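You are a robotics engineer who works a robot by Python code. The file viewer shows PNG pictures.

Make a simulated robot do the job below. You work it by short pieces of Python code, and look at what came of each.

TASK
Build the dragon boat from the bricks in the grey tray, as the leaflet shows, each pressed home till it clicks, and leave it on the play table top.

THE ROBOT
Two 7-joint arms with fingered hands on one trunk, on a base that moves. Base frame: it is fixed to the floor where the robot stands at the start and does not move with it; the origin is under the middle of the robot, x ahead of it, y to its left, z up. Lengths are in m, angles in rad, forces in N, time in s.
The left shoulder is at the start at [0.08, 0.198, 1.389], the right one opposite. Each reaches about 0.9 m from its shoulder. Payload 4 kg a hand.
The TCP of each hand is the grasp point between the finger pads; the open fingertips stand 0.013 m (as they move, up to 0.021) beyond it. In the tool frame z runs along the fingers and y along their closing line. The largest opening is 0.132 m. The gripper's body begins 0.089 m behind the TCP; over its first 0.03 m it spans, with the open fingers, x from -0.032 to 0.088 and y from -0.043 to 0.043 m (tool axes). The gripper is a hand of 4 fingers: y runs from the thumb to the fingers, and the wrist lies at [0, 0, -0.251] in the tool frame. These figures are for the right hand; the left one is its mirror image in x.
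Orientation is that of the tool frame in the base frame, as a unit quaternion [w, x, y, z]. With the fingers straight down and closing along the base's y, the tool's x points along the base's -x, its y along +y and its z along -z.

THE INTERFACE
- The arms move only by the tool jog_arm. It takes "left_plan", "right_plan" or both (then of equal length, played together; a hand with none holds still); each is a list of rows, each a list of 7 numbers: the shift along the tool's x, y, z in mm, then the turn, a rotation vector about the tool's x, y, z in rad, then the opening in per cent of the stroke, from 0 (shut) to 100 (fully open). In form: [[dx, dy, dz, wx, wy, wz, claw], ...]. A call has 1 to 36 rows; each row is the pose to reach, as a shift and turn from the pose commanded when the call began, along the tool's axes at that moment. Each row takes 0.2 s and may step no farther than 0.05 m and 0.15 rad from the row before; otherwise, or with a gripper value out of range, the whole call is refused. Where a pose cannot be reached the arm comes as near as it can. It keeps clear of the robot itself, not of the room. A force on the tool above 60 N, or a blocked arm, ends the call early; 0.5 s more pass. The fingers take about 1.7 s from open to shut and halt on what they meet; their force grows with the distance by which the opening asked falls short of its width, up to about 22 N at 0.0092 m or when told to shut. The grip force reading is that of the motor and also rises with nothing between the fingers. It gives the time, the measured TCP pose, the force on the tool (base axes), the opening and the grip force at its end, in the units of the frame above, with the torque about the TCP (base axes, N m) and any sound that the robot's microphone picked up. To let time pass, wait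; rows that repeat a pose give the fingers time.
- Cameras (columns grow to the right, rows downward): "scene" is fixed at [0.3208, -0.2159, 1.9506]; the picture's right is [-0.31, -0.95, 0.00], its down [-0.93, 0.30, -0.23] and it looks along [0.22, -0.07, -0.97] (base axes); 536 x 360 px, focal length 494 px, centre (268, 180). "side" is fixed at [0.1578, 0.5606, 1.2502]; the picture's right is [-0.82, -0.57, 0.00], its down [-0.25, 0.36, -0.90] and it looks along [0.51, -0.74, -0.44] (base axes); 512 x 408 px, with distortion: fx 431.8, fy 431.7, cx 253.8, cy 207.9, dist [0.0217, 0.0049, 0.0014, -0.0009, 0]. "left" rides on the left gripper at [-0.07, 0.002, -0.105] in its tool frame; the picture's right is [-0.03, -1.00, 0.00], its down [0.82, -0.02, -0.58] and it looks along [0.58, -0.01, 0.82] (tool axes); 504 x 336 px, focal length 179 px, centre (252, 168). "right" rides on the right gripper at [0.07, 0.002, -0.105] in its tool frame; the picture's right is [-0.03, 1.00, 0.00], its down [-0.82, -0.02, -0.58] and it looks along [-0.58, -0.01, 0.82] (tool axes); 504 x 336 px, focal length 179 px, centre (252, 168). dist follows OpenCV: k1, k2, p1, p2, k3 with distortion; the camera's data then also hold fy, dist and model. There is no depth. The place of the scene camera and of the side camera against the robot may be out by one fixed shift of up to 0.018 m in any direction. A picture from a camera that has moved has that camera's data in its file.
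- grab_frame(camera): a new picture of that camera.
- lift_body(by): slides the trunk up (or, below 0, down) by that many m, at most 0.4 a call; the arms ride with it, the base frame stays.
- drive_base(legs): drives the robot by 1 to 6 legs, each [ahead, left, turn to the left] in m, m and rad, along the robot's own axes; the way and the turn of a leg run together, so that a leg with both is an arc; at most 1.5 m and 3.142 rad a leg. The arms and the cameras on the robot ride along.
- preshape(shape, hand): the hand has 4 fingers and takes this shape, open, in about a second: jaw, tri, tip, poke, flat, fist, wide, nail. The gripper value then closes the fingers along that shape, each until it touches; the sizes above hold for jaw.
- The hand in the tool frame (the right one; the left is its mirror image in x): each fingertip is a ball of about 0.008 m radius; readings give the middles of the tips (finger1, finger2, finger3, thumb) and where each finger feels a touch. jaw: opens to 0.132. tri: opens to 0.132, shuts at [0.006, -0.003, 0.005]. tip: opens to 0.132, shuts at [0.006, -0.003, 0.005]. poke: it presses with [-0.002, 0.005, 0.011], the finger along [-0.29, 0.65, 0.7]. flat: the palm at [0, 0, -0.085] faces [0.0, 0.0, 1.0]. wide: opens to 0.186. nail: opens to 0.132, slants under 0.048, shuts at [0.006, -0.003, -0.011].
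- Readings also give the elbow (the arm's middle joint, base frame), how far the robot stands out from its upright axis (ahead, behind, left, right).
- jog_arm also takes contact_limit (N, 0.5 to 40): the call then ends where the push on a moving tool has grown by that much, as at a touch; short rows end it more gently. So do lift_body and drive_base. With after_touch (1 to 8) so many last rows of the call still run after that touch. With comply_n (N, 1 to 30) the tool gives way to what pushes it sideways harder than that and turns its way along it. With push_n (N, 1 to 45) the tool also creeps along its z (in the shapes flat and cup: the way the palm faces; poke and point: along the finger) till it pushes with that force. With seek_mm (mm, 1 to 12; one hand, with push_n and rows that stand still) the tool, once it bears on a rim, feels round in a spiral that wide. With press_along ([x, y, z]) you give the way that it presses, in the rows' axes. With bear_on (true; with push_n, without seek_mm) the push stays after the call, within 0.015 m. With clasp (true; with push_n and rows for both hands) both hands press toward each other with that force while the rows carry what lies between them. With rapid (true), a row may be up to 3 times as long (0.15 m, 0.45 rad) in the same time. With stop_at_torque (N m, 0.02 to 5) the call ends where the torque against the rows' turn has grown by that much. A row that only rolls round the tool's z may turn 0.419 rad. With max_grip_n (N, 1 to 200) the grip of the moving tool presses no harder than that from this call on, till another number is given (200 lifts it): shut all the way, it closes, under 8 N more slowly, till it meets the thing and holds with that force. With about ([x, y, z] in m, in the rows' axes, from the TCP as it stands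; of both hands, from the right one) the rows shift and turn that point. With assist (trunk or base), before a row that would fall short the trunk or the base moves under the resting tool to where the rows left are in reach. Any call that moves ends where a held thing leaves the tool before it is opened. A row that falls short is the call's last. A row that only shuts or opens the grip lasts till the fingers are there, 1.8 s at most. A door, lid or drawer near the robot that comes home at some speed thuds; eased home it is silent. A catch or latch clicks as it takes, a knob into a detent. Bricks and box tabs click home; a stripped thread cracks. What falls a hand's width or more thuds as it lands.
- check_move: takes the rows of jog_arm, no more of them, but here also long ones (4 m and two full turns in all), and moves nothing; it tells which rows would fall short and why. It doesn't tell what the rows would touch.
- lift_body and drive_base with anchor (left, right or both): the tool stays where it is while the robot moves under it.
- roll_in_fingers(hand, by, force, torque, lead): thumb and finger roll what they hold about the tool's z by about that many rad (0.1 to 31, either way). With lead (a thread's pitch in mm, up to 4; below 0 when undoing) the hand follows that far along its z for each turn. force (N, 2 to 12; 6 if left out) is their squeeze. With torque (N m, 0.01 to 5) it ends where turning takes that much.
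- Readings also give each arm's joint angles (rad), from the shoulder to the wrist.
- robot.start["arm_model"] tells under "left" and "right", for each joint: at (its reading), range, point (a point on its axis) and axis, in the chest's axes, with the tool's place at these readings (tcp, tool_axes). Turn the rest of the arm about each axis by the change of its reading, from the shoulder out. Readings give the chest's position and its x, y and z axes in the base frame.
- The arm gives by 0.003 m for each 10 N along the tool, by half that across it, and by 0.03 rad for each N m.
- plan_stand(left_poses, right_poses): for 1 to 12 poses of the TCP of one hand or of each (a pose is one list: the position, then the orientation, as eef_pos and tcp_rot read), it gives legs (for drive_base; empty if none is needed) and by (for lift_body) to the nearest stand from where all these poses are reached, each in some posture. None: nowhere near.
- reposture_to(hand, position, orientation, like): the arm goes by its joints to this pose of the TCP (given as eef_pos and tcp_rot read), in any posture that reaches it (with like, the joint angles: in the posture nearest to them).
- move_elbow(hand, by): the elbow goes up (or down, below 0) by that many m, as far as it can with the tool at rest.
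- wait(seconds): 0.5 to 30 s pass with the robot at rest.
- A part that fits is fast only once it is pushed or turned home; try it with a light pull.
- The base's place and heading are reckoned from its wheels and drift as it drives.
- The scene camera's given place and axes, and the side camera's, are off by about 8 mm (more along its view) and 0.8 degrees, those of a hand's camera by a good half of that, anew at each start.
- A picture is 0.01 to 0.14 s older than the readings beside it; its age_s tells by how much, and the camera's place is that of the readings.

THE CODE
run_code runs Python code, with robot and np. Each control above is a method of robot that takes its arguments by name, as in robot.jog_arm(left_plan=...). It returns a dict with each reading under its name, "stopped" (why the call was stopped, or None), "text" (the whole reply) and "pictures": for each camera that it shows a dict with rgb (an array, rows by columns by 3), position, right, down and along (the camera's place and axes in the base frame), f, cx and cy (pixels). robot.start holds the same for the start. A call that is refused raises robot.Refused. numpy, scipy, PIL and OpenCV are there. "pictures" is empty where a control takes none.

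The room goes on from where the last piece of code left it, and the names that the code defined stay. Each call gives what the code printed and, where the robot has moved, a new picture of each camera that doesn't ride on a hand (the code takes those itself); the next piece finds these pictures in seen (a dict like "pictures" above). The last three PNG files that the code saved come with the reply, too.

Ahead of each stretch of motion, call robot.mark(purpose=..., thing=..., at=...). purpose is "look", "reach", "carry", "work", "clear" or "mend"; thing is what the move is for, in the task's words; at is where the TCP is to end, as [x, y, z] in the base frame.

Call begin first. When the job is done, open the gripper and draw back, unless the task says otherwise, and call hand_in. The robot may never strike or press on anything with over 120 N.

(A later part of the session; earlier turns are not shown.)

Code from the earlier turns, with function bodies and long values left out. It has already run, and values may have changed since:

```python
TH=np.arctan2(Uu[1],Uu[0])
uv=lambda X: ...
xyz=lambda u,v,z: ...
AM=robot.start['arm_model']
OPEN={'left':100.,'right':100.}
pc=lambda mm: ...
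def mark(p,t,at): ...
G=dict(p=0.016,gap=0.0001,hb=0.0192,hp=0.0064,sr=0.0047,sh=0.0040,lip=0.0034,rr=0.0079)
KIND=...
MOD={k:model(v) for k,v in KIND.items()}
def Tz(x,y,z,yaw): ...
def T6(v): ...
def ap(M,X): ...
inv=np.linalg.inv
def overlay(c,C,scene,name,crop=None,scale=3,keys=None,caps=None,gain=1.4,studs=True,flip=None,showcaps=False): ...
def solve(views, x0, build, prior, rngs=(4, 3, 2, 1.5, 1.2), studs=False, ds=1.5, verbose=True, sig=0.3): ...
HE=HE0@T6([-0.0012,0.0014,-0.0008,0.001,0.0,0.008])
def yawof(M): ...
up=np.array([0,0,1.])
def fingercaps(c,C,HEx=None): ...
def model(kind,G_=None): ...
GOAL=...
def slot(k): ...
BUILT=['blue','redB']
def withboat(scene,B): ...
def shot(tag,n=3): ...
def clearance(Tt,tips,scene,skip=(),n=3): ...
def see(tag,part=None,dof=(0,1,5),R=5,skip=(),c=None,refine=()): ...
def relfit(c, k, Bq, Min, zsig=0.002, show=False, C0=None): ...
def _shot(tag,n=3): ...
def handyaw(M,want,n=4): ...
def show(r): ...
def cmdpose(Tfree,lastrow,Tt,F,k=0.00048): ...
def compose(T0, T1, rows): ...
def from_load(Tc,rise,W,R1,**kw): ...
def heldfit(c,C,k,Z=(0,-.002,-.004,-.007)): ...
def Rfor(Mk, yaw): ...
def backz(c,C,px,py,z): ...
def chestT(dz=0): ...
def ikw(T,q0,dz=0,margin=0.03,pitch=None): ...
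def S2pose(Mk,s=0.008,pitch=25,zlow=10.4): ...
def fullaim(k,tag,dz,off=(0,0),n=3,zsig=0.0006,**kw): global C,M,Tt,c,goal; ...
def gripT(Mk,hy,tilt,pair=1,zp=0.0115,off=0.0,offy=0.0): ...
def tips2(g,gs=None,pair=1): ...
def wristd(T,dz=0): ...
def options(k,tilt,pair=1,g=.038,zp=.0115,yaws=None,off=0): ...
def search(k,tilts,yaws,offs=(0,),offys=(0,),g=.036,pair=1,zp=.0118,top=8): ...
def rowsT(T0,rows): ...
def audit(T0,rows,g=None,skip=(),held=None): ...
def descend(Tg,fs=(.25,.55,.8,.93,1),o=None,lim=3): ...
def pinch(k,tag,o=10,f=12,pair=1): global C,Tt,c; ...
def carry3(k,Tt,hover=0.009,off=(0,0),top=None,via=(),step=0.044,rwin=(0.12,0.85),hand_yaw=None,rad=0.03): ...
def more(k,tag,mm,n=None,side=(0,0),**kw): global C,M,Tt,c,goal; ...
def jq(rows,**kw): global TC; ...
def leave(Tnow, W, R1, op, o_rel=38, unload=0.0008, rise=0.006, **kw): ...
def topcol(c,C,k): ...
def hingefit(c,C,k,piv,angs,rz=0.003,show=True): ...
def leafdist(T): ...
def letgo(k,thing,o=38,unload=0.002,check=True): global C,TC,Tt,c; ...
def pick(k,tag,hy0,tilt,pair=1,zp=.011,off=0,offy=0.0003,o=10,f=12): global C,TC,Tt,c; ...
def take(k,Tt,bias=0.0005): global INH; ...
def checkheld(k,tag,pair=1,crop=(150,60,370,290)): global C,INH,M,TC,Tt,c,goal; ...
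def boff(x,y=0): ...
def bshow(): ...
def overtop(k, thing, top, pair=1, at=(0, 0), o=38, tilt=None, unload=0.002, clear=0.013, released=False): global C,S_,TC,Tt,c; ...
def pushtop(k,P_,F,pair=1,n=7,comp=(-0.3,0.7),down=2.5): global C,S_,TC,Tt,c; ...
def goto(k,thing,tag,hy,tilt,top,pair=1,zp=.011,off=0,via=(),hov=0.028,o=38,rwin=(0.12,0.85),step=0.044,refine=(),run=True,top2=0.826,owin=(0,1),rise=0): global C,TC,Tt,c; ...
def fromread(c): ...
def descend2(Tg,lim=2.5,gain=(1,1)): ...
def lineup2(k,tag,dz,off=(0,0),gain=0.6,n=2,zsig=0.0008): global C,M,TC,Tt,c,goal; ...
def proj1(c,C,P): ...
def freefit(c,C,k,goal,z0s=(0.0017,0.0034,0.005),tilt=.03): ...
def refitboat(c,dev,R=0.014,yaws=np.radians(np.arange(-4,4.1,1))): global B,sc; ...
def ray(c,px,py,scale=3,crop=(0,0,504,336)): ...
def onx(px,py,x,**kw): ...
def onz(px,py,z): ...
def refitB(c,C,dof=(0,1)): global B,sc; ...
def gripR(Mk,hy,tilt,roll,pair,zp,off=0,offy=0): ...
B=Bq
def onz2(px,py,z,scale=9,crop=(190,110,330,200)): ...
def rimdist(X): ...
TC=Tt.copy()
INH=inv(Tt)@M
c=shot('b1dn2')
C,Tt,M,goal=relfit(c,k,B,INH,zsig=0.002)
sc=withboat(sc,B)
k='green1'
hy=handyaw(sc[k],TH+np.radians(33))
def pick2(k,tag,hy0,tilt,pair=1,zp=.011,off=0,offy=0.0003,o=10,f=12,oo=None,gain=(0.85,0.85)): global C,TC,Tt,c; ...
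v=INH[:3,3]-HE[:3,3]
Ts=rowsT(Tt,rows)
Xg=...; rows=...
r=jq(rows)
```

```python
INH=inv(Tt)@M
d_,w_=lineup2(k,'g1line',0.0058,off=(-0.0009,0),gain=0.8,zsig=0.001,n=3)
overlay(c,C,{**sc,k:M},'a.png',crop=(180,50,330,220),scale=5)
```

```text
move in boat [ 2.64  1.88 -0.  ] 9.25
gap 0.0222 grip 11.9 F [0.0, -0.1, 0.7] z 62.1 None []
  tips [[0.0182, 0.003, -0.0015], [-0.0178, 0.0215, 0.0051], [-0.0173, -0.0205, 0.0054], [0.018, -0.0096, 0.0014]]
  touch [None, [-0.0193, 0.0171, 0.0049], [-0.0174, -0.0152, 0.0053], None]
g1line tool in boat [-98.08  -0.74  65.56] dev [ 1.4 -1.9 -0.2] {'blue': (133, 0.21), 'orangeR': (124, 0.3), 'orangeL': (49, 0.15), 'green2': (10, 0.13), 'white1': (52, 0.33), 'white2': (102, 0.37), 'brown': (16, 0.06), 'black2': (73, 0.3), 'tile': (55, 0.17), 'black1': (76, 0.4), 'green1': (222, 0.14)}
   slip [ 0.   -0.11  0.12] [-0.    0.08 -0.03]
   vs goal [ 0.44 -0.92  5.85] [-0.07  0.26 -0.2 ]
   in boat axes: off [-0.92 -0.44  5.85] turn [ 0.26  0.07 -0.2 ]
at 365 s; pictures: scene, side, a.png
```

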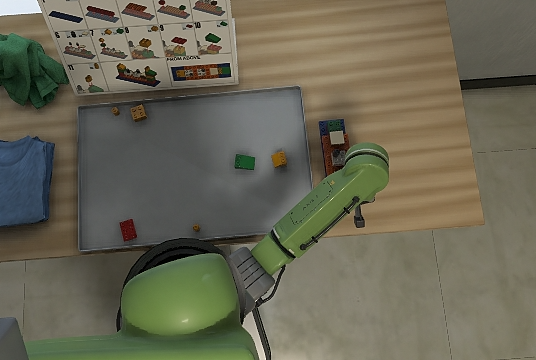

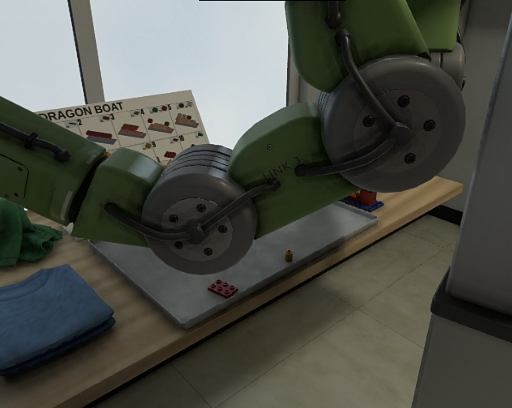

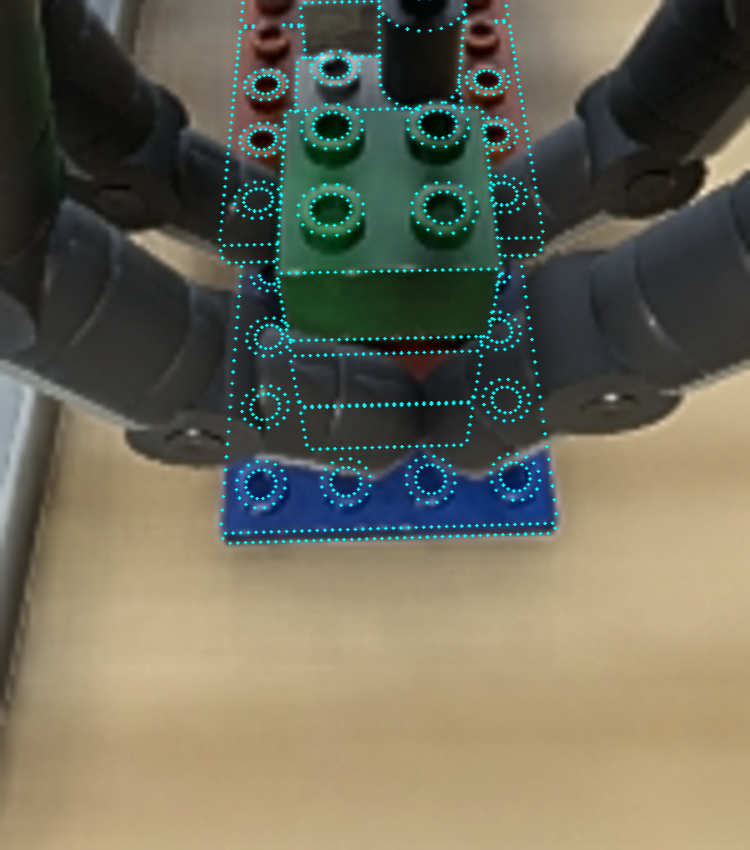

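```python
mark('work','green brick',Tt[:3,3]-up*0.0058)
d=Tt[:3,:3].T@(-up); s_=Tt[:3,:3].T@(0.5*B[:3,0]+0.3*B[:3,1]); o=OPEN['right']
r=jq([list(d*z+s_*g)+[0,0,0,o] for z,g in ((0.8,.6),(1.6,1),(2.8,1),(4.2,1))])
c=shot('g1dn'); C,Tt,M,goal=relfit(c,k,B,INH,zsig=0.0015); bshow()
```

```text
gap 0.0223 grip 11.6 F [0.1, -0.2, 3.8] z 59.5 None []
  tips [[0.0182, 0.003, -0.0015], [-0.0178, 0.0215, 0.0051], [-0.0173, -0.0205, 0.0054], [0.018, -0.0096, 0.0014]]
  touch [None, [-0.0182, 0.0166, 0.0047], [-0.0177, -0.0159, 0.0042], None]
g1dn tool in boat [-97.61  -0.21  62.87] dev [ 0.9 -2.4 -0.8] {'blue': (136, 0.3), 'orangeR': (136, 0.26), 'orangeL': (48, 0.14), 'red22': (3, 0.52), 'green2': (8, 0.06), 'white1': (55, 0.35), 'white2': (106, 0.25), 'brown': (14, 0.24), 'black2': (80, 0.39), 'tile': (53, 0.12), 'black1': (77, 0.37), 'green1': (227, 0.17)}
   slip [-0.1  -0.03  0.6 ] [-0.02 -0.07  0.15]
   vs goal [-0.15 -0.31  3.71] [ 0.16 -0.06 -0.01]
   in boat axes: off [-0.31  0.15  3.71] turn [-0.06 -0.16 -0.01]
at 368 s; pictures: scene, side
```

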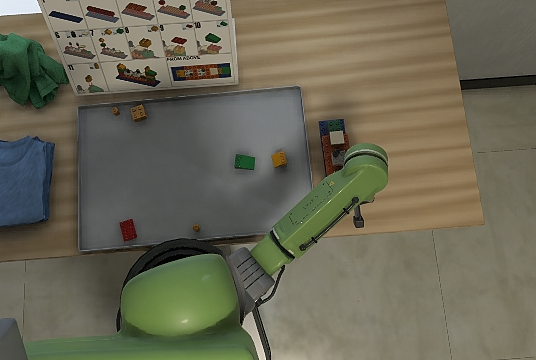

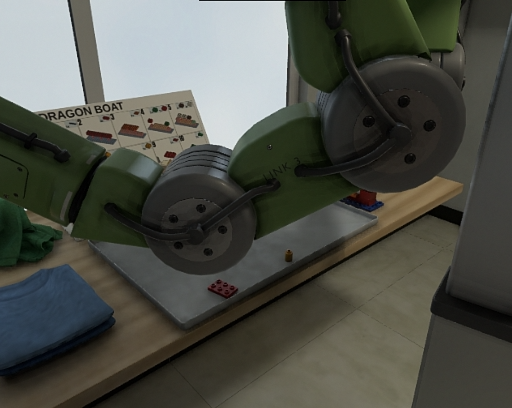

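```python
r=more(k,'g1more',8.5,n=5); bshow()
```

```text
gap 0.0227 grip 12.3 F [-1.1, 0.0, 11.8] z 54.4 None ['heard: click']
  tips [[0.0182, 0.003, -0.0015], [-0.0174, 0.0206, 0.0038], [-0.0178, -0.0199, 0.0039], [0.018, -0.0096, 0.0014]]
  touch [None, [-0.0175, 0.0156, 0.004], [-0.0179, -0.0154, 0.0036], None]
g1more tool in boat [-97.56  -0.55  58.03] dev [ 1.3 -2.8  0. ] {'blue': (106, 0.23), 'orangeR': (161, 0.32), 'orangeL': (48, 0.15), 'red22': (11, 0.07), 'green2': (8, 0.28), 'white1': (83, 0.27), 'white2': (99, 0.27), 'brown': (15, 0.3), 'black2': (78, 0.35), 'tile': (52, 0.12), 'black1': (78, 0.4), 'green1': (229, 0.16)}
   slip [-0.45  0.28  1.46] [-0.23  0.01  0.34]
   vs goal [-0.15  0.13 -0.16] [ 0.33 -0.06  0.23]
   in boat axes: off [ 0.13  0.15 -0.16] turn [-0.06 -0.33  0.23]
at 372 s; pictures: scene, side
```

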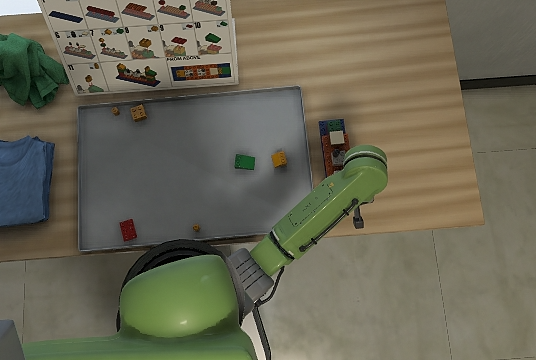

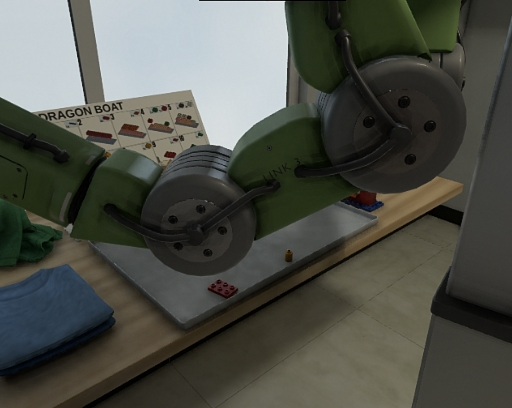

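```python
BUILT.append('green1'); sc=withboat(sc,B)
S_=letgo('green1','green brick',o=38,unload=0.0015)
k='yslope'; print(np.degrees(yawof(sc[k])-TH), np.degrees(yawof(B@slot(k))-yawof(B)), GOAL[k])
hy=yawof(sc[k])
for tilt in (0,):
    T=gripT(sc[k],hy,tilt,-1,.0108,-0.001); print(clearance(T,tips2(.039),sc,skip=(k,)),clearance(T,tips2(.028,0,-1),sc,skip=(k,)),wristd(T))
rows=goto(k,'yellow slope','yshov',hy,0,0.862,pair=-1,zp=.0108,off=-0.001,hov=0.026,o=39,rwin=(0.15,0.92),top2=0.85,run=False)
```

```text
gap 0.0383 grip 0.0 F [-0.4, -0.4, 1.1] z 55.7 None []
  tips [[0.018, 0.0272, 0.0053], [-0.0182, 0.0272, 0.005], [-0.0175, -0.026, 0.0054], [0.0185, -0.0269, 0.005]]
  touch None
green1_free tool in boat [-97.96  -0.37  59.61] dev [ 0.8 -2.1 -0.6] {'blue': (256, 0.18), 'redC': (41, 0.18), 'orangeR': (181, 0.24), 'orangeL': (47, 0.12), 'red22': (46, 0.14), 'green2': (8, 0.24), 'white1': (80, 0.36), 'white2': (103, 0.26), 'brown': (15, 0.09), 'black2': (81, 0.32), 'tile': (52, 0.2), 'black1': (77, 0.36), 'green1': (253, 0.16)}
   green1 vs slot [-0.29 -0.01  0.28] [-0.37 -0.22  0.17]
98.42625967895239 0.0 (1.5, 1.5, 10, 0)
[('rim', 21.6), ('gslope', 49.6), ('orangeR', 57.8)] [('rim', 22.6), ('gslope', 49.2), ('orangeR', 59.2)] 0.46084945324282783
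19 rows; min wrist dist 0.402 clear [2.5, 2.5, 6.2, 13.0, 17.5, 12.9, 15.5, 17.8, 23.9, '-', '-', '-', '-', '-', '-', '-', 18.4, 13.5, 12.1] ('green1', 2.5)
 every row is in reach
leaflet 167 154
at 374 s; pictures: scene, side
```

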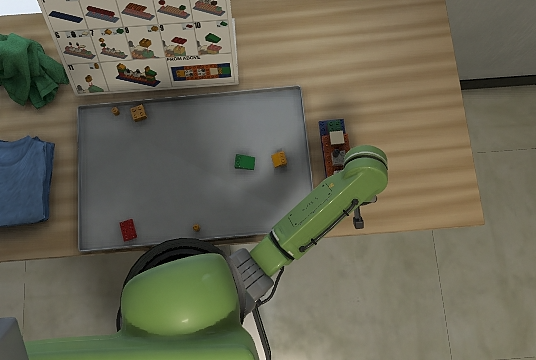

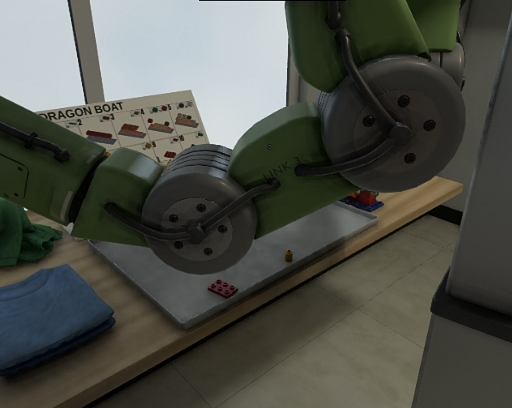

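```python
r=goto(k,'yellow slope','yshov',hy,0,0.862,pair=-1,zp=.0108,off=-0.001,hov=0.026,o=39,rwin=(0.15,0.92),top2=0.85)
print(r['right_joint angles'])
```

```text
19 rows; min wrist dist 0.402 clear [2.5, 2.5, 6.2, 13.0, 17.5, 12.9, 15.5, 17.8, 23.9, '-', '-', '-', '-', '-', '-', '-', 18.4, 13.5, 12.1] ('green1', 2.5)
 every row is in reach
leaflet 167 154
gap 0.0385 grip 0.1 F [-0.4, -0.1, 0.1] z 41.4 None []
  tips [[0.018, 0.0272, 0.0053], [-0.018, 0.027, 0.0061], [-0.0175, -0.026, 0.0054], [0.0181, -0.0282, 0.0049]]
  touch None
pts 669 med|e| 0.186 inl 0.85
yslope moved [-1.61  0.96  0.  ] [0.   0.   0.28]
tool uv [ 0.6913 -0.2121] over floor 40.9 z [-0.0073  0.0023 -1.    ] dev [-0.4 -1.9 -0.4]
  in tool [-16.87   0.28  40.92] yaw 179.70
[0.682, -0.403, 1.009, 1.155, 2.361, 2.206, -1.403]
at 378 s; pictures: scene, side, a.png
```

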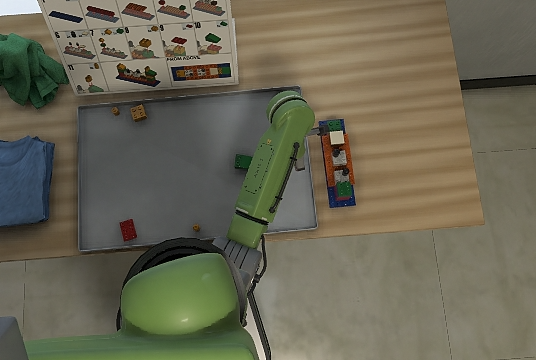

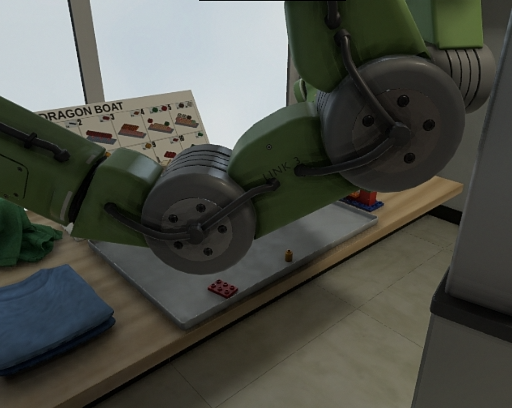

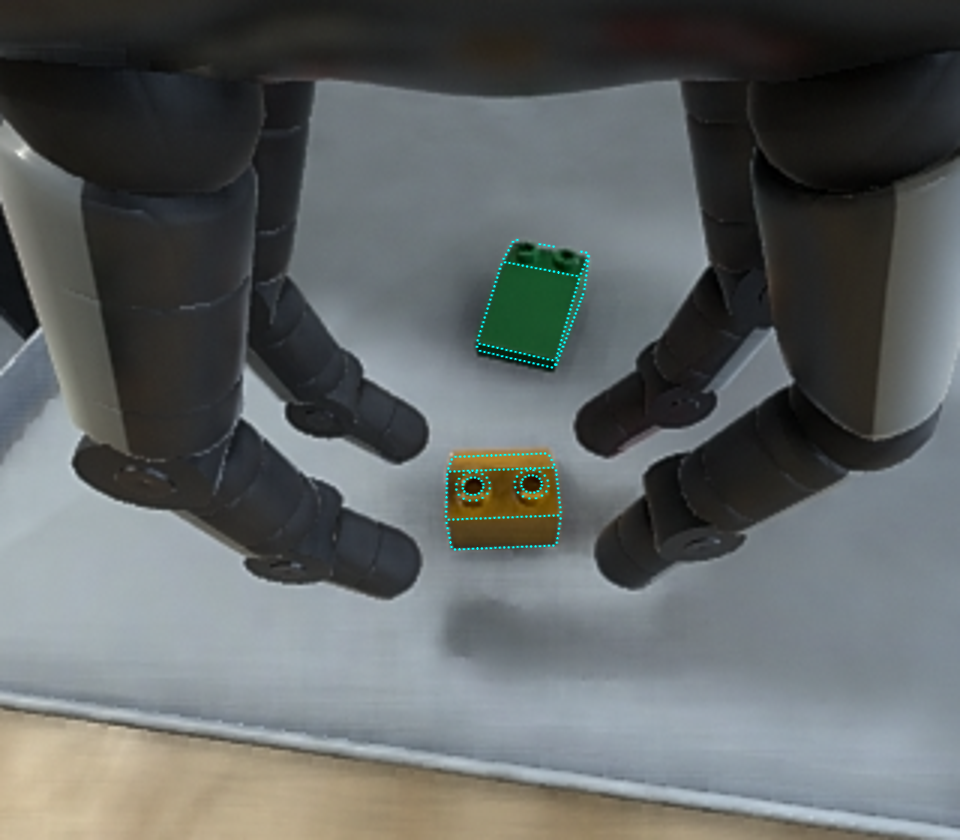

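```python
r=pick2(k,'ysgrip',hy,0,pair=-1,zp=.0105,off=-0.001)
```

```text
[('rim', 19.7), ('gslope', 50.9), ('orangeR', 55.8)]
gap 0.0385 grip 0.1 F [-0.4, 0.0, 0.1] z 15.3 None []
  tips [[0.018, 0.0272, 0.0053], [-0.018, 0.027, 0.0061], [-0.0175, -0.026, 0.0054], [0.0181, -0.0282, 0.0049]]
  touch None
pts 558 med|e| 0.196 inl 0.83
yslope moved [-0.36 -0.02  0.  ] [ 0.    0.   -0.39]
tool uv [ 0.691  -0.2139] over floor 14.5 z [-0.0016 -0.0008 -1.    ] dev [-0.2 -1.9 -1.1]
  in tool [-18.37   0.01  14.51] yaw -179.90
pivot error in tool [-0.3 -0.3  1. ]
gap 0.0229 grip 11.8 F [-0.3, 0.0, -0.5] z 15.1 None []
  tips [[0.0173, 0.004, -0.0006], [-0.0175, 0.0216, 0.0051], [-0.0173, -0.0212, 0.0045], [0.018, -0.0108, 0.0001]]
  touch [None, [-0.0178, 0.0148, 0.0045], [-0.0179, -0.0149, 0.005], None]
pts 570 med|e| 0.203 inl 0.81
yslope moved [-0.24 -0.32  1.31] [ 0.22 -0.23 -0.38]
tool uv [ 0.691  -0.2139] over floor 14.7 z [ 0.0028  0.0017 -1.    ] dev [-0.8 -1.8 -1.1]
  in tool [-18.09  -0.46  13.47] yaw -178.96
pivot in part [-0.1  0.5  8.5]
at 386 s; pictures: scene, side, a.png
```

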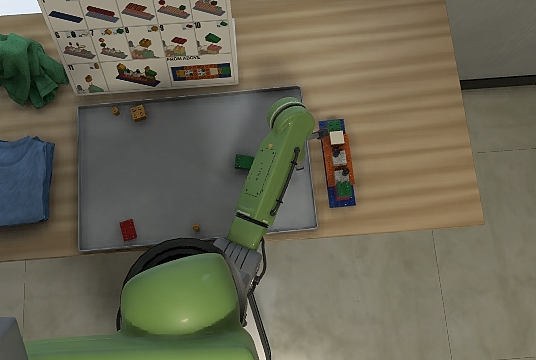

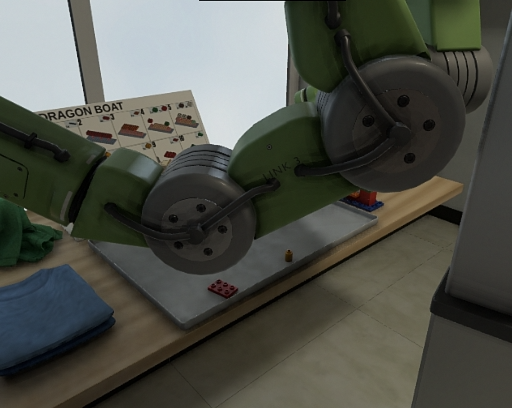

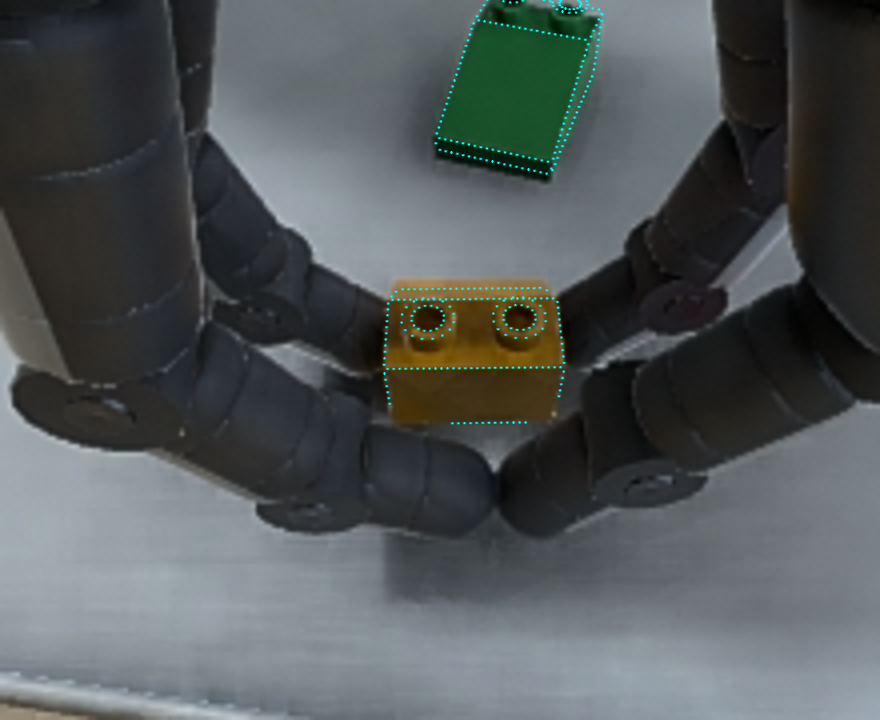

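```python
import types
names=[n for n,v in globals().items() if isinstance(v,types.FunctionType)]
print(G); print({k_:type(v) for k_,v in MOD.items()})
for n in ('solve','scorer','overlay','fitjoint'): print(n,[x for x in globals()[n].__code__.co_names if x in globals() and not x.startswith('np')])
print(KIND['gslope'],KIND['redplate'],KIND['yellow'],{k_:GOAL[k_] for k_ in ('yellow','redplate','gslope','yround1','yround2')})
```

```text
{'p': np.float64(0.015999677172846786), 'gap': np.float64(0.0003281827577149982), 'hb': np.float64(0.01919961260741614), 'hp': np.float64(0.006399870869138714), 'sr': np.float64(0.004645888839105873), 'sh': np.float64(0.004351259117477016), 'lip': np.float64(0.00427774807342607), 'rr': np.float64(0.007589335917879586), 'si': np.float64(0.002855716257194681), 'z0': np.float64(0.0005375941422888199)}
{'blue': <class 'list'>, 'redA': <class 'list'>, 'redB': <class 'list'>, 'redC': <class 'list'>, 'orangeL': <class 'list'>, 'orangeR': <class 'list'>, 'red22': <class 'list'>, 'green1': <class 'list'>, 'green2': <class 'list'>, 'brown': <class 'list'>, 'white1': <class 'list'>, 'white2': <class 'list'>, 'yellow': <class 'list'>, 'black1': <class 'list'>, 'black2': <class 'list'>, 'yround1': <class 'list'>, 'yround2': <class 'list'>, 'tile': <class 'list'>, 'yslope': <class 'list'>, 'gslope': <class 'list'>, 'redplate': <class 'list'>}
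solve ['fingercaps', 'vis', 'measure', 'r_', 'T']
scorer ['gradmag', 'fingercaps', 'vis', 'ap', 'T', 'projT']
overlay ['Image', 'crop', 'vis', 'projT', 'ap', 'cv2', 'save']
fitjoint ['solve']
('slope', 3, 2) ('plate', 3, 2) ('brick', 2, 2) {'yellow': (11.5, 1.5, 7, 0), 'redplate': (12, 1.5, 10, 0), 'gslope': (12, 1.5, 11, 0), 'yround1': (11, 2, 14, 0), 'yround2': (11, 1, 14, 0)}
at 386 s; pictures: none, as the robot has not moved
```

```python
MOD0=dict(MOD)
for lip in (.0043,.0053,.0064,.0072):
    G2=dict(G); G2['lip']=lip
    for kk in ('yslope','gslope'): MOD[kk]=model(KIND[kk],G2)
    for kk in ('yslope','gslope'):
        def build(x): return [C],[{**sc,kk:sc[kk]@T6(x)}]
        x,sg,info=solve([(c,[kk])],np.zeros(6),build,lambda x:x/np.array([.003,.003,.001,.01,.01,.05]),rngs=(2.5,2,1.5,1.2,1.2),studs=True,verbose=False)
        print(lip,kk,np.round(x[:3]*1000,2),np.round(np.degrees(x[3:]),2),[(v[0],round(float(v[1]),3)) for v in info.values()])
G2['lip']=.0064
for kk in ('yslope','gslope'): MOD[kk]=model(KIND[kk],G2)
overlay(c,C,sc,'a.png',crop=(200,130,310,280),scale=7,studs=True,caps=fingercaps(c,C))
```

```text
0.0043 yslope [-0.07  0.02  0.13] [ 0.04 -0.06  0.02] [(171, 0.161)]
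0.0043 gslope [ 0.1   0.02 -0.02] [-0.03 -0.13 -0.52] [(138, 0.264)]
0.0053 yslope [-0.07  0.03  0.07] [0.06 0.03 0.08] [(162, 0.151)]
0.0053 gslope [ 0.1   0.02 -0.02] [-0.03 -0.13 -0.52] [(138, 0.264)]
0.0064 yslope [-0.07  0.03  0.06] [0.04 0.04 0.06] [(161, 0.15)]
0.0064 gslope [-0.14  0.01 -0.21] [ 0.02 -0.11 -0.32] [(127, 0.278)]
0.0072 yslope [-0.07  0.03  0.06] [0.04 0.04 0.06] [(161, 0.15)]
0.0072 gslope [-0.16  0.01 -0.22] [ 0.02 -0.11 -0.32] [(125, 0.282)]
at 386 s; pictures: a.png
```

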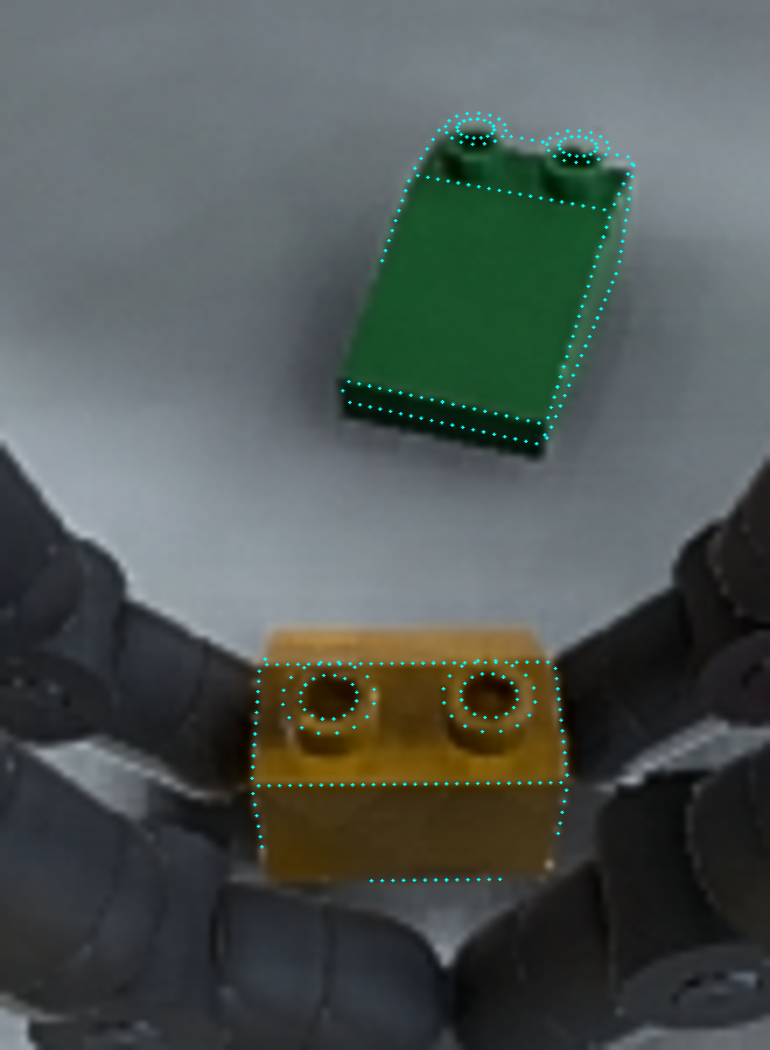

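```python
for lip in (.0043,.0064,.0075):
    p=proj1(c,C,ap(sc['yslope'],[.01584,0,lip])); print(lip,(280-p[1]-0.5)*7)
print(np.round((inv(Tt)@sc[k])[:3,:3],3))
take(k,Tt); print(np.round(INH[:3,3]*1000,2))
rows,Xg=carry3(k,Tt,hover=0.012,step=0.04,top=B[2,3]+0.064+0.015+0.024,via=[xyz(0.60,-0.26,0)],rwin=(0.12,0.85))
audit(Tt,rows,g=0.028); Ts=rowsT(Tt,rows)
print(np.round([(inv(B)@T@INH)[:3,3]*1000 for T in Ts],1))
```

```text
0.0043 640.5160093368374
0.0064 629.0589962847484
0.0075 622.9539857547117
[[-1.    -0.018  0.002]
 [-0.018  1.    -0.007]
 [-0.002 -0.007 -1.   ]]
INH [-18.52  -0.47  13.97]
[-18.52  -0.47  13.97]
top 0.864 hand yaw 0.7
under ['-', '-', '-', '-', '-', '-', '-', '-', '-', '-', '-', '-', '-', 53, 21, 19, 16, 10, 8]
19 rows; min wrist dist 0.379 clear [20.7, 22.4, '-', '-', '-', '-', '-', '-', '-', '-', '-', '-', 23.1, 21.6, 21.0, 19.7, 17.6, 13.1, 11.2] ('green1', 11.2)
 every row is in reach
[[ 19.8 141.6   6.4]
 [ 19.8 141.6  12.7]
 [ 20.1 141.6  22.7]
 [ 19.7 140.6  35.3]
 [ 15.6 137.1  48.1]
 [  7.3 131.   57.5]
 [ -3.1 123.4  63.6]
 [-13.8 115.5  69.3]
 [-24.7 107.2  75.1]
 [-35.7  98.3  80.7]
 [-45.8  86.9  85.2]
 [-54.3  72.6  88. ]
 [-60.8  56.2  89. ]
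 [-66.   39.1  89.1]
 [-71.2  23.2  88.9]
 [-75.9  10.3  87.6]
 [-79.3   1.8  83.9]
 [-80.   -0.   78.2]
 [-80.   -0.   76. ]]
at 388 s; pictures: scene, side
```

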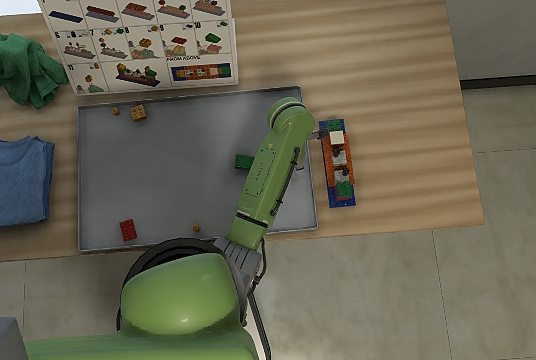

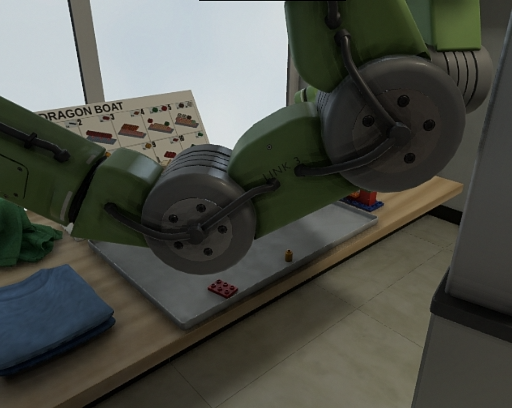

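```python
G['lip']=0.0064
mark('carry','yellow slope',Xg); r=jq(rows); print(r['right_joint angles'])
e=checkheld(k,'ysover',pair=-1,crop=(150,40,360,230)); bshow()
```

```text
gap 0.0228 grip 12.3 F [1.2, 0.0, -0.5] z 87.8 None []
  tips [[0.0173, 0.004, -0.0006], [-0.0175, 0.0216, 0.0051], [-0.0173, -0.0212, 0.0045], [0.0175, -0.0097, 0.0015]]
  touch [None, [-0.0185, 0.0147, 0.0048], [-0.0184, -0.0161, 0.0061], None]
[1.176, -0.403, 0.956, 1.374, 2.178, 2.482, -0.377]
ysover tool in boat [-99.12   0.62  91.31] dev [ 1.1 -1.4  0.1] {'blue': (184, 0.27), 'redC': (21, 0.28), 'orangeR': (23, 0.19), 'orangeL': (50, 0.14), 'green2': (11, 0.1), 'white1': (20, 0.53), 'white2': (37, 0.36), 'brown': (14, 0.16), 'black2': (61, 0.31), 'tile': (54, 0.17), 'black1': (45, 0.28), 'green1': (7, 0.47), 'yslope': (151, 0.14)}
   slip [-0.55  0.    0.26] [ 0.09  0.36 -0.09]
   vs goal [-1.03  0.42 13.74] [-0.01 -0.   -0.09]
   in boat axes: off [-1.03  0.42 13.74] turn [-0.01 -0.   -0.09]
at 394 s; pictures: scene, side, a.png
```

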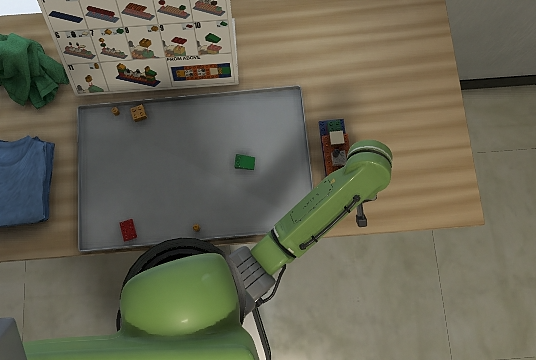

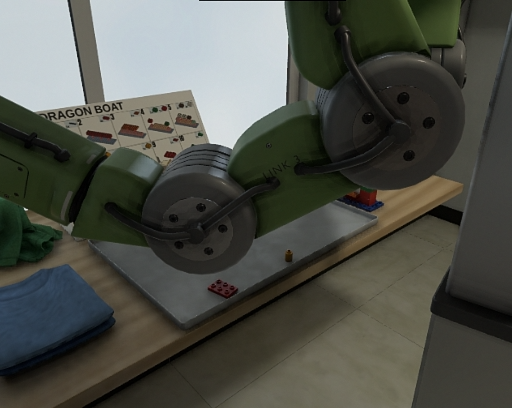

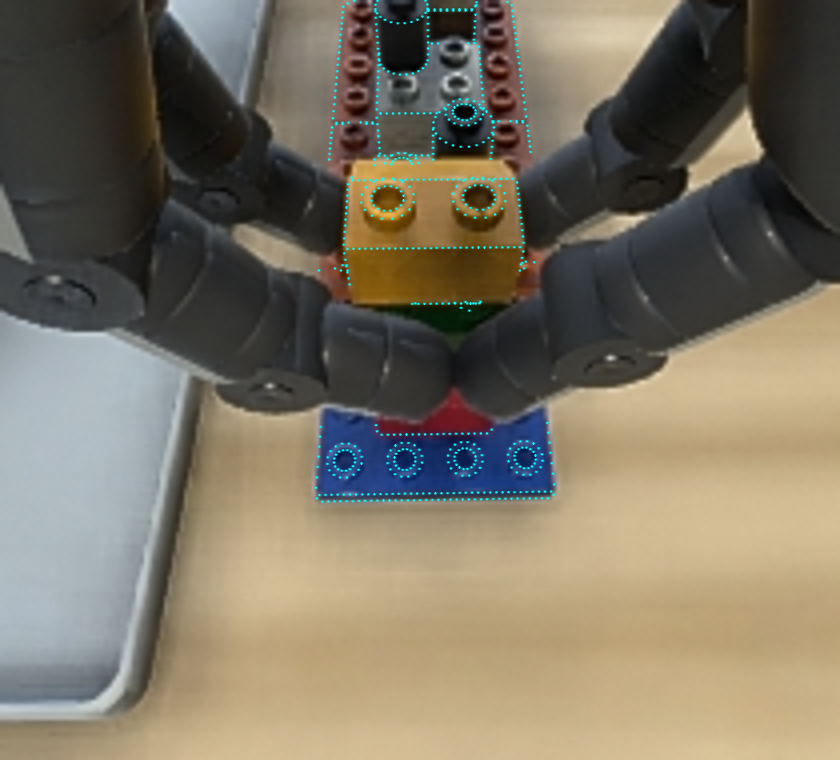

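```python
INH=inv(Tt)@M
d_,w_=lineup2(k,'ysline',0.0064,off=(-0.0004,0),gain=0.7,zsig=0.001,n=3)
```

```text
move in boat [ 0.44 -0.32 -0.  ] 7.34
gap 0.0228 grip 12.0 F [0.1, 0.1, 0.0] z 79.8 None []
  tips [[0.0173, 0.004, -0.0006], [-0.0175, 0.0216, 0.0051], [-0.0173, -0.0212, 0.0045], [0.0175, -0.0097, 0.0015]]
  touch [None, [-0.0183, 0.0155, 0.0047], [-0.0175, -0.0151, 0.0044], None]
ysline tool in boat [-98.55   0.91  83.43] dev [ 1.5 -1.8 -0.1] {'blue': (169, 0.26), 'redC': (16, 0.35), 'orangeR': (30, 0.12), 'orangeL': (48, 0.14), 'green2': (9, 0.21), 'white1': (42, 0.38), 'white2': (37, 0.24), 'brown': (14, 0.12), 'black2': (64, 0.32), 'tile': (54, 0.12), 'black1': (58, 0.27), 'green1': (3, 0.52), 'yslope': (155, 0.11)}
   slip [-0.11  0.05  0.03] [0.07 0.22 0.16]
   vs goal [-0.56  0.73  5.92] [-0.06  0.14  0.04]
   in boat axes: off [-0.56  0.73  5.92] turn [-0.06  0.14  0.04]
at 398 s; pictures: scene, side
```

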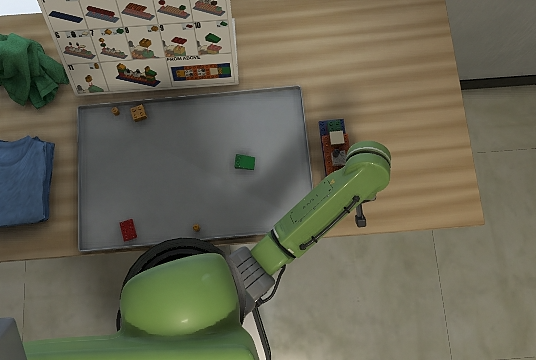

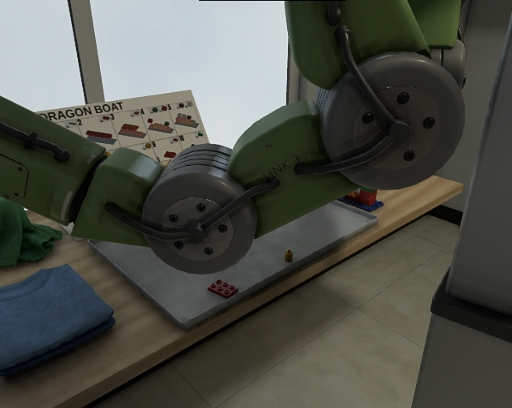

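```python
mark('work','yellow slope',Tt[:3,3]-up*0.0059)
d=Tt[:3,:3].T@(-up); s_=Tt[:3,:3].T@(0.15*B[:3,0]-0.65*B[:3,1]); o=OPEN['right']
r=jq([list(d*z+s_*g)+[0,0,0,o] for z,g in ((0.3,1),(1.1,1),(2.4,1),(3.8,1))])
c=shot('ysdn'); C,Tt,M,goal=relfit(c,k,B,INH,zsig=0.0015); bshow()
```

```text
gap 0.0229 grip 12.2 F [-1.0, -0.2, 2.3] z 77.4 None []
  tips [[0.0173, 0.004, -0.0006], [-0.0175, 0.0216, 0.0051], [-0.0173, -0.0212, 0.0045], [0.0175, -0.0097, 0.0015]]
  touch [None, [-0.018, 0.0146, 0.0055], [-0.0181, -0.0156, 0.0042], None]
ysdn tool in boat [-98.54   0.07  80.85] dev [ 0.1 -1.1 -0.1] {'blue': (173, 0.27), 'redC': (7, 0.39), 'orangeR': (35, 0.19), 'orangeL': (48, 0.17), 'green2': (9, 0.2), 'white1': (45, 0.22), 'white2': (41, 0.19), 'brown': (15, 0.13), 'black2': (69, 0.36), 'tile': (52, 0.16), 'black1': (69, 0.32), 'green1': (7, 0.04), 'yslope': (156, 0.18)}
   slip [-0.09  0.18  0.74] [0.06 0.2  0.32]
   vs goal [-0.51 -0.02  4.07] [-0.02  0.07  0.04]
   in boat axes: off [-0.51 -0.02  4.07] turn [-0.02  0.07  0.04]
at 400 s; pictures: scene, side
```

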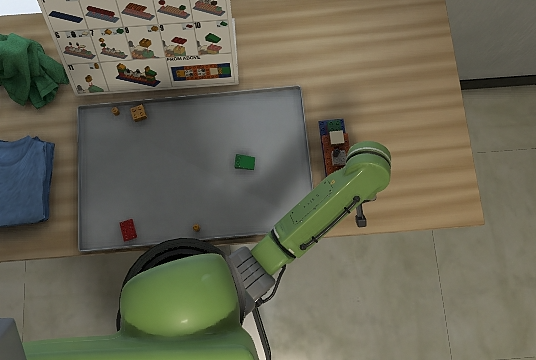

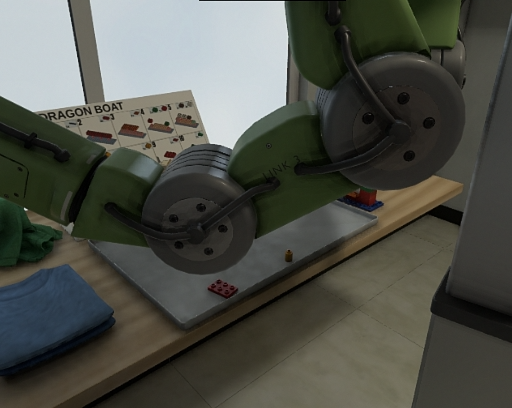

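```python
r=more(k,'ysmore',9.3,n=5); bshow()
```

```text
gap 0.0233 grip 11.9 F [0.4, 0.9, 12.4] z 72.4 None ['heard: click']
  tips [[0.0173, 0.004, -0.0006], [-0.0185, 0.0211, 0.0036], [-0.0181, -0.021, 0.0038], [0.0175, -0.0097, 0.0015]]
  touch [None, [-0.0184, 0.0161, 0.0049], [-0.0182, -0.0161, 0.0041], None]
ysmore tool in boat [-98.86  -0.14  75.85] dev [ 0.2 -0.9 -0.4] {'blue': (172, 0.19), 'orangeR': (46, 0.21), 'orangeL': (48, 0.16), 'green2': (10, 0.11), 'white1': (46, 0.35), 'white2': (62, 0.38), 'brown': (14, 0.18), 'black2': (76, 0.35), 'tile': (50, 0.11), 'black1': (73, 0.26), 'green1': (17, 0.08), 'yslope': (162, 0.13)}
   slip [0.21 0.47 1.91] [0.07 0.2  0.3 ]
   vs goal [-0.5   0.03  0.29] [-0.2  -0.09  0.05]
   in boat axes: off [-0.5   0.03  0.29] turn [-0.2  -0.09  0.05]
at 405 s; pictures: scene, side
```

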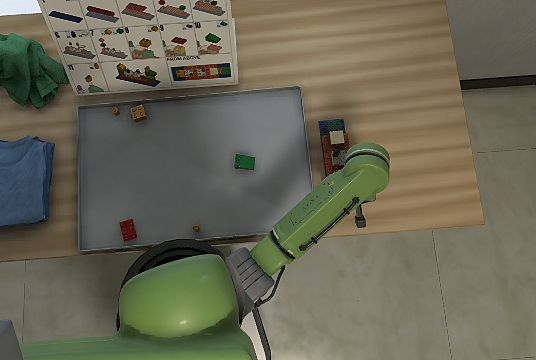

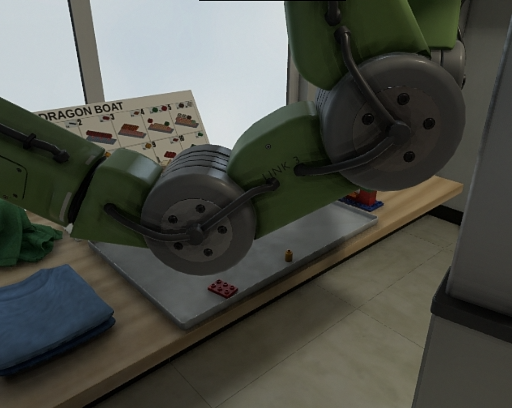

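```python
BUILT.append('yslope'); sc=withboat(sc,B)
S_=letgo('yslope','yellow slope',o=38,unload=0.0015)
k='yellow'; hy=handyaw(sc[k],TH+np.radians(14)); print(uv(sc[k][:3,3]),np.degrees(hy-TH))
for tilt in (12,15,18,21,24):
    T=gripT(sc[k],hy,tilt,1,.0115); q,e=ikw(T,np.array([0,.3,.3,1,2.4,2,1.]))
    Tp=gripT(B@slot(k),yawof(B),tilt,1,.0115); q2,e2=ikw(Tz(0,0,.02,0)@Tp,np.array([1.,-.1,.6,1.3,2.3,2.4,0.]))
    print(tilt,clearance(T,tips2(.038),sc,skip=(k,),n=2),clearance(T,tips2(.028,0,1),sc,skip=(k,),n=1),leafdist(T),np.round(q,2),'| place',clearance(Tp,tips2(.038),sc,skip=(k,),n=1),np.round(q2,2),round(e2,3))
Tp=gripT(B@slot(k),yawof(B)-np.pi,0,-1,.0115); print(ikw(Tp,np.array([1.,-.1,.6,1.3,2.3,2.4,2.9])),AM['right']['range'])
```

```text
gap 0.0375 grip 0.1 F [0.5, -0.4, -0.3] z 74.2 None []
  tips [[0.018, 0.0263, 0.0049], [-0.0185, 0.0266, 0.0049], [-0.0174, -0.0275, 0.0057], [0.0172, -0.0266, 0.0048]]
  touch None
yslope_free tool in boat [-98.79  -0.21  77.47] dev [ 0.5 -2.3 -0. ] {'blue': (228, 0.21), 'redC': (40, 0.12), 'orangeR': (84, 0.19), 'orangeL': (45, 0.14), 'red22': (42, 0.22), 'green2': (9, 0.17), 'white1': (48, 0.24), 'white2': (47, 0.36), 'brown': (14, 0.12), 'black2': (76, 0.39), 'tile': (50, 0.12), 'black1': (73, 0.26), 'green1': (65, 0.13), 'yslope': (176, 0.15)}
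   yslope vs slot [-0.7   0.16  0.36] [-0.07  0.2   0.88]
[0.8477 0.1462 0.7646] 14.488843217962357
12 [('rim', -1.3), ('yround1', 3.8)] [('rim', -3.1)] 10 [-0.18  0.32  0.29  1.08  2.56  1.78  1.15] | place [('green2', 7.6)] [0.91 0.14 0.51 1.23 2.54 2.14 0.17] 0.0
15 [('rim', 0.1), ('yround1', 4.7)] [('rim', -1.3)] 11 [-0.18  0.27  0.29  1.14  2.58  1.73  1.17] | place [('green2', 7.6)] [0.93 0.11 0.51 1.28 2.6  2.09 0.18] 0.0
18 [('rim', 1.5), ('yround1', 5.7)] [('rim', 0.5)] 13 [-0.18  0.22  0.3   1.19  2.59  1.68  1.2 ] | place [('green2', 7.6)] [0.94 0.08 0.51 1.32 2.66 2.04 0.2 ] 0.0
21 [('rim', 2.9), ('yround1', 6.6)] [('rim', 2.3)] 14 [-0.19  0.18  0.3   1.24  2.61  1.62  1.23] | place [('green2', 7.6)] [0.97 0.04 0.51 1.35 2.73 1.99 0.21] 0.0
24 [('rim', 4.4), ('yround1', 7.5)] [('rim', 4.0)] 16 [-0.19  0.13  0.3   1.29  2.62  1.56  1.26] | place [('green2', 7.6)] [0.99 0.01 0.51 1.38 2.8  1.94 0.22] 0.0
(array([ 0.86  ,  0.6633, -0.2115,  1.3594,  2.2375,  2.4349,  2.972 ]), np.float64(0.21221596584257243)) [[-1.8675, 1.8675], [-1.15192, 2.16421], [-0.45379, 1.65806], [0.03491, 2.56563], [-2.86234, 2.86234], [-2.86234, 2.86234], [-3.00197, 3.00197]]
at 406 s; pictures: scene, side
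```

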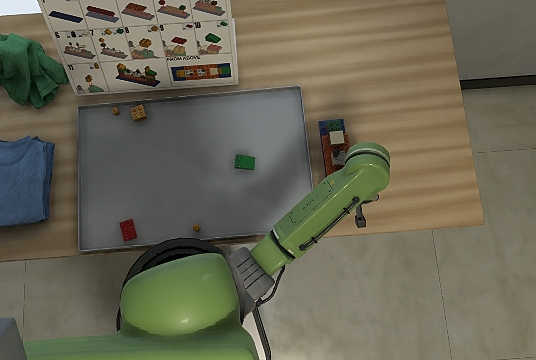

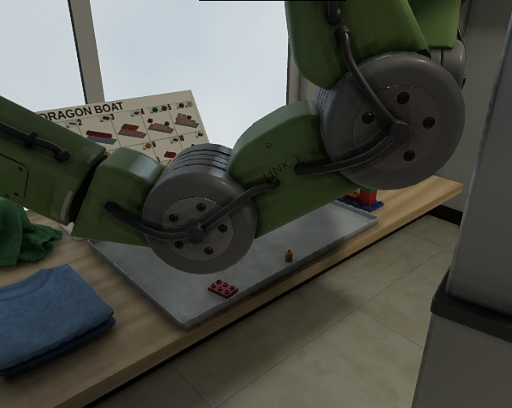

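```python
kw=dict(pair=1,zp=.0115,via=[xyz(0.64,-0.26,0.878),xyz(0.775,-0.05,0.865)],hov=0.027,o=38,rwin=(0.3,0.92),top2=0.84)
rows=goto(k,'yellow brick','yhov',hy,20,0.878,run=False,**kw)
```

```text
19 rows; min wrist dist 0.391 clear [2.8, 7.6, 17.8, 15.9, '-', '-', '-', '-', '-', '-', '-', '-', '-', '-', '-', '-', '-', 17.4, 13.1] ('yslope', 2.8)
 every row is in reach
leaflet 27 14
at 406 s; pictures: scene, side
```

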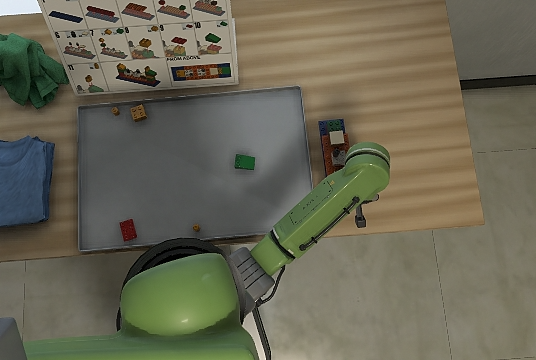

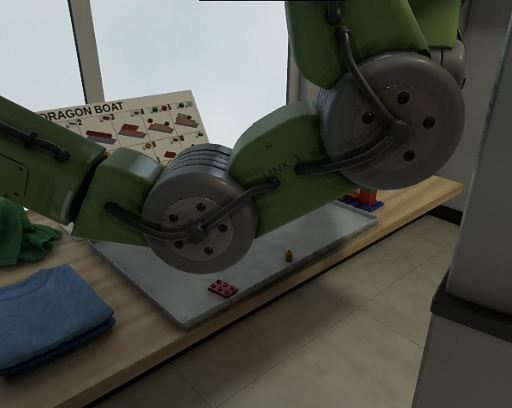

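```python
r=goto(k,'yellow brick','yhov',hy,20,0.878,refine=('yround1',),**kw); print(r['right_joint angles'])
```

```text
19 rows; min wrist dist 0.391 clear [2.8, 7.6, 17.8, 15.9, '-', '-', '-', '-', '-', '-', '-', '-', '-', '-', '-', '-', '-', 17.4, 13.1] ('yslope', 2.8)
 every row is in reach
leaflet 27 14
gap 0.0377 grip 0.1 F [0.4, 0.0, -0.3] z 47.8 None []
  tips [[0.018, 0.0263, 0.0049], [-0.0185, 0.0266, 0.0049], [-0.0174, -0.0275, 0.0057], [0.0172, -0.0266, 0.0048]]
  touch None
pts 270 med|e| 0.149 inl 0.94
yround1 moved [-0.23 -0.    0.  ] [0.   0.   0.03]
yellow moved [0.   0.06 0.  ] [ 0.    0.   -0.25]
tool uv [0.8647 0.1522] over floor 47.4 z [ 0.3358  0.0136 -0.9418] dev [ 1.8 -0.2 -0.9]
  in tool [32.7  -1.66 38.66] yaw -89.88
[-0.188, 0.197, 0.288, 1.323, 2.545, 1.768, 1.166]
at 411 s; pictures: scene, side, a.png
```

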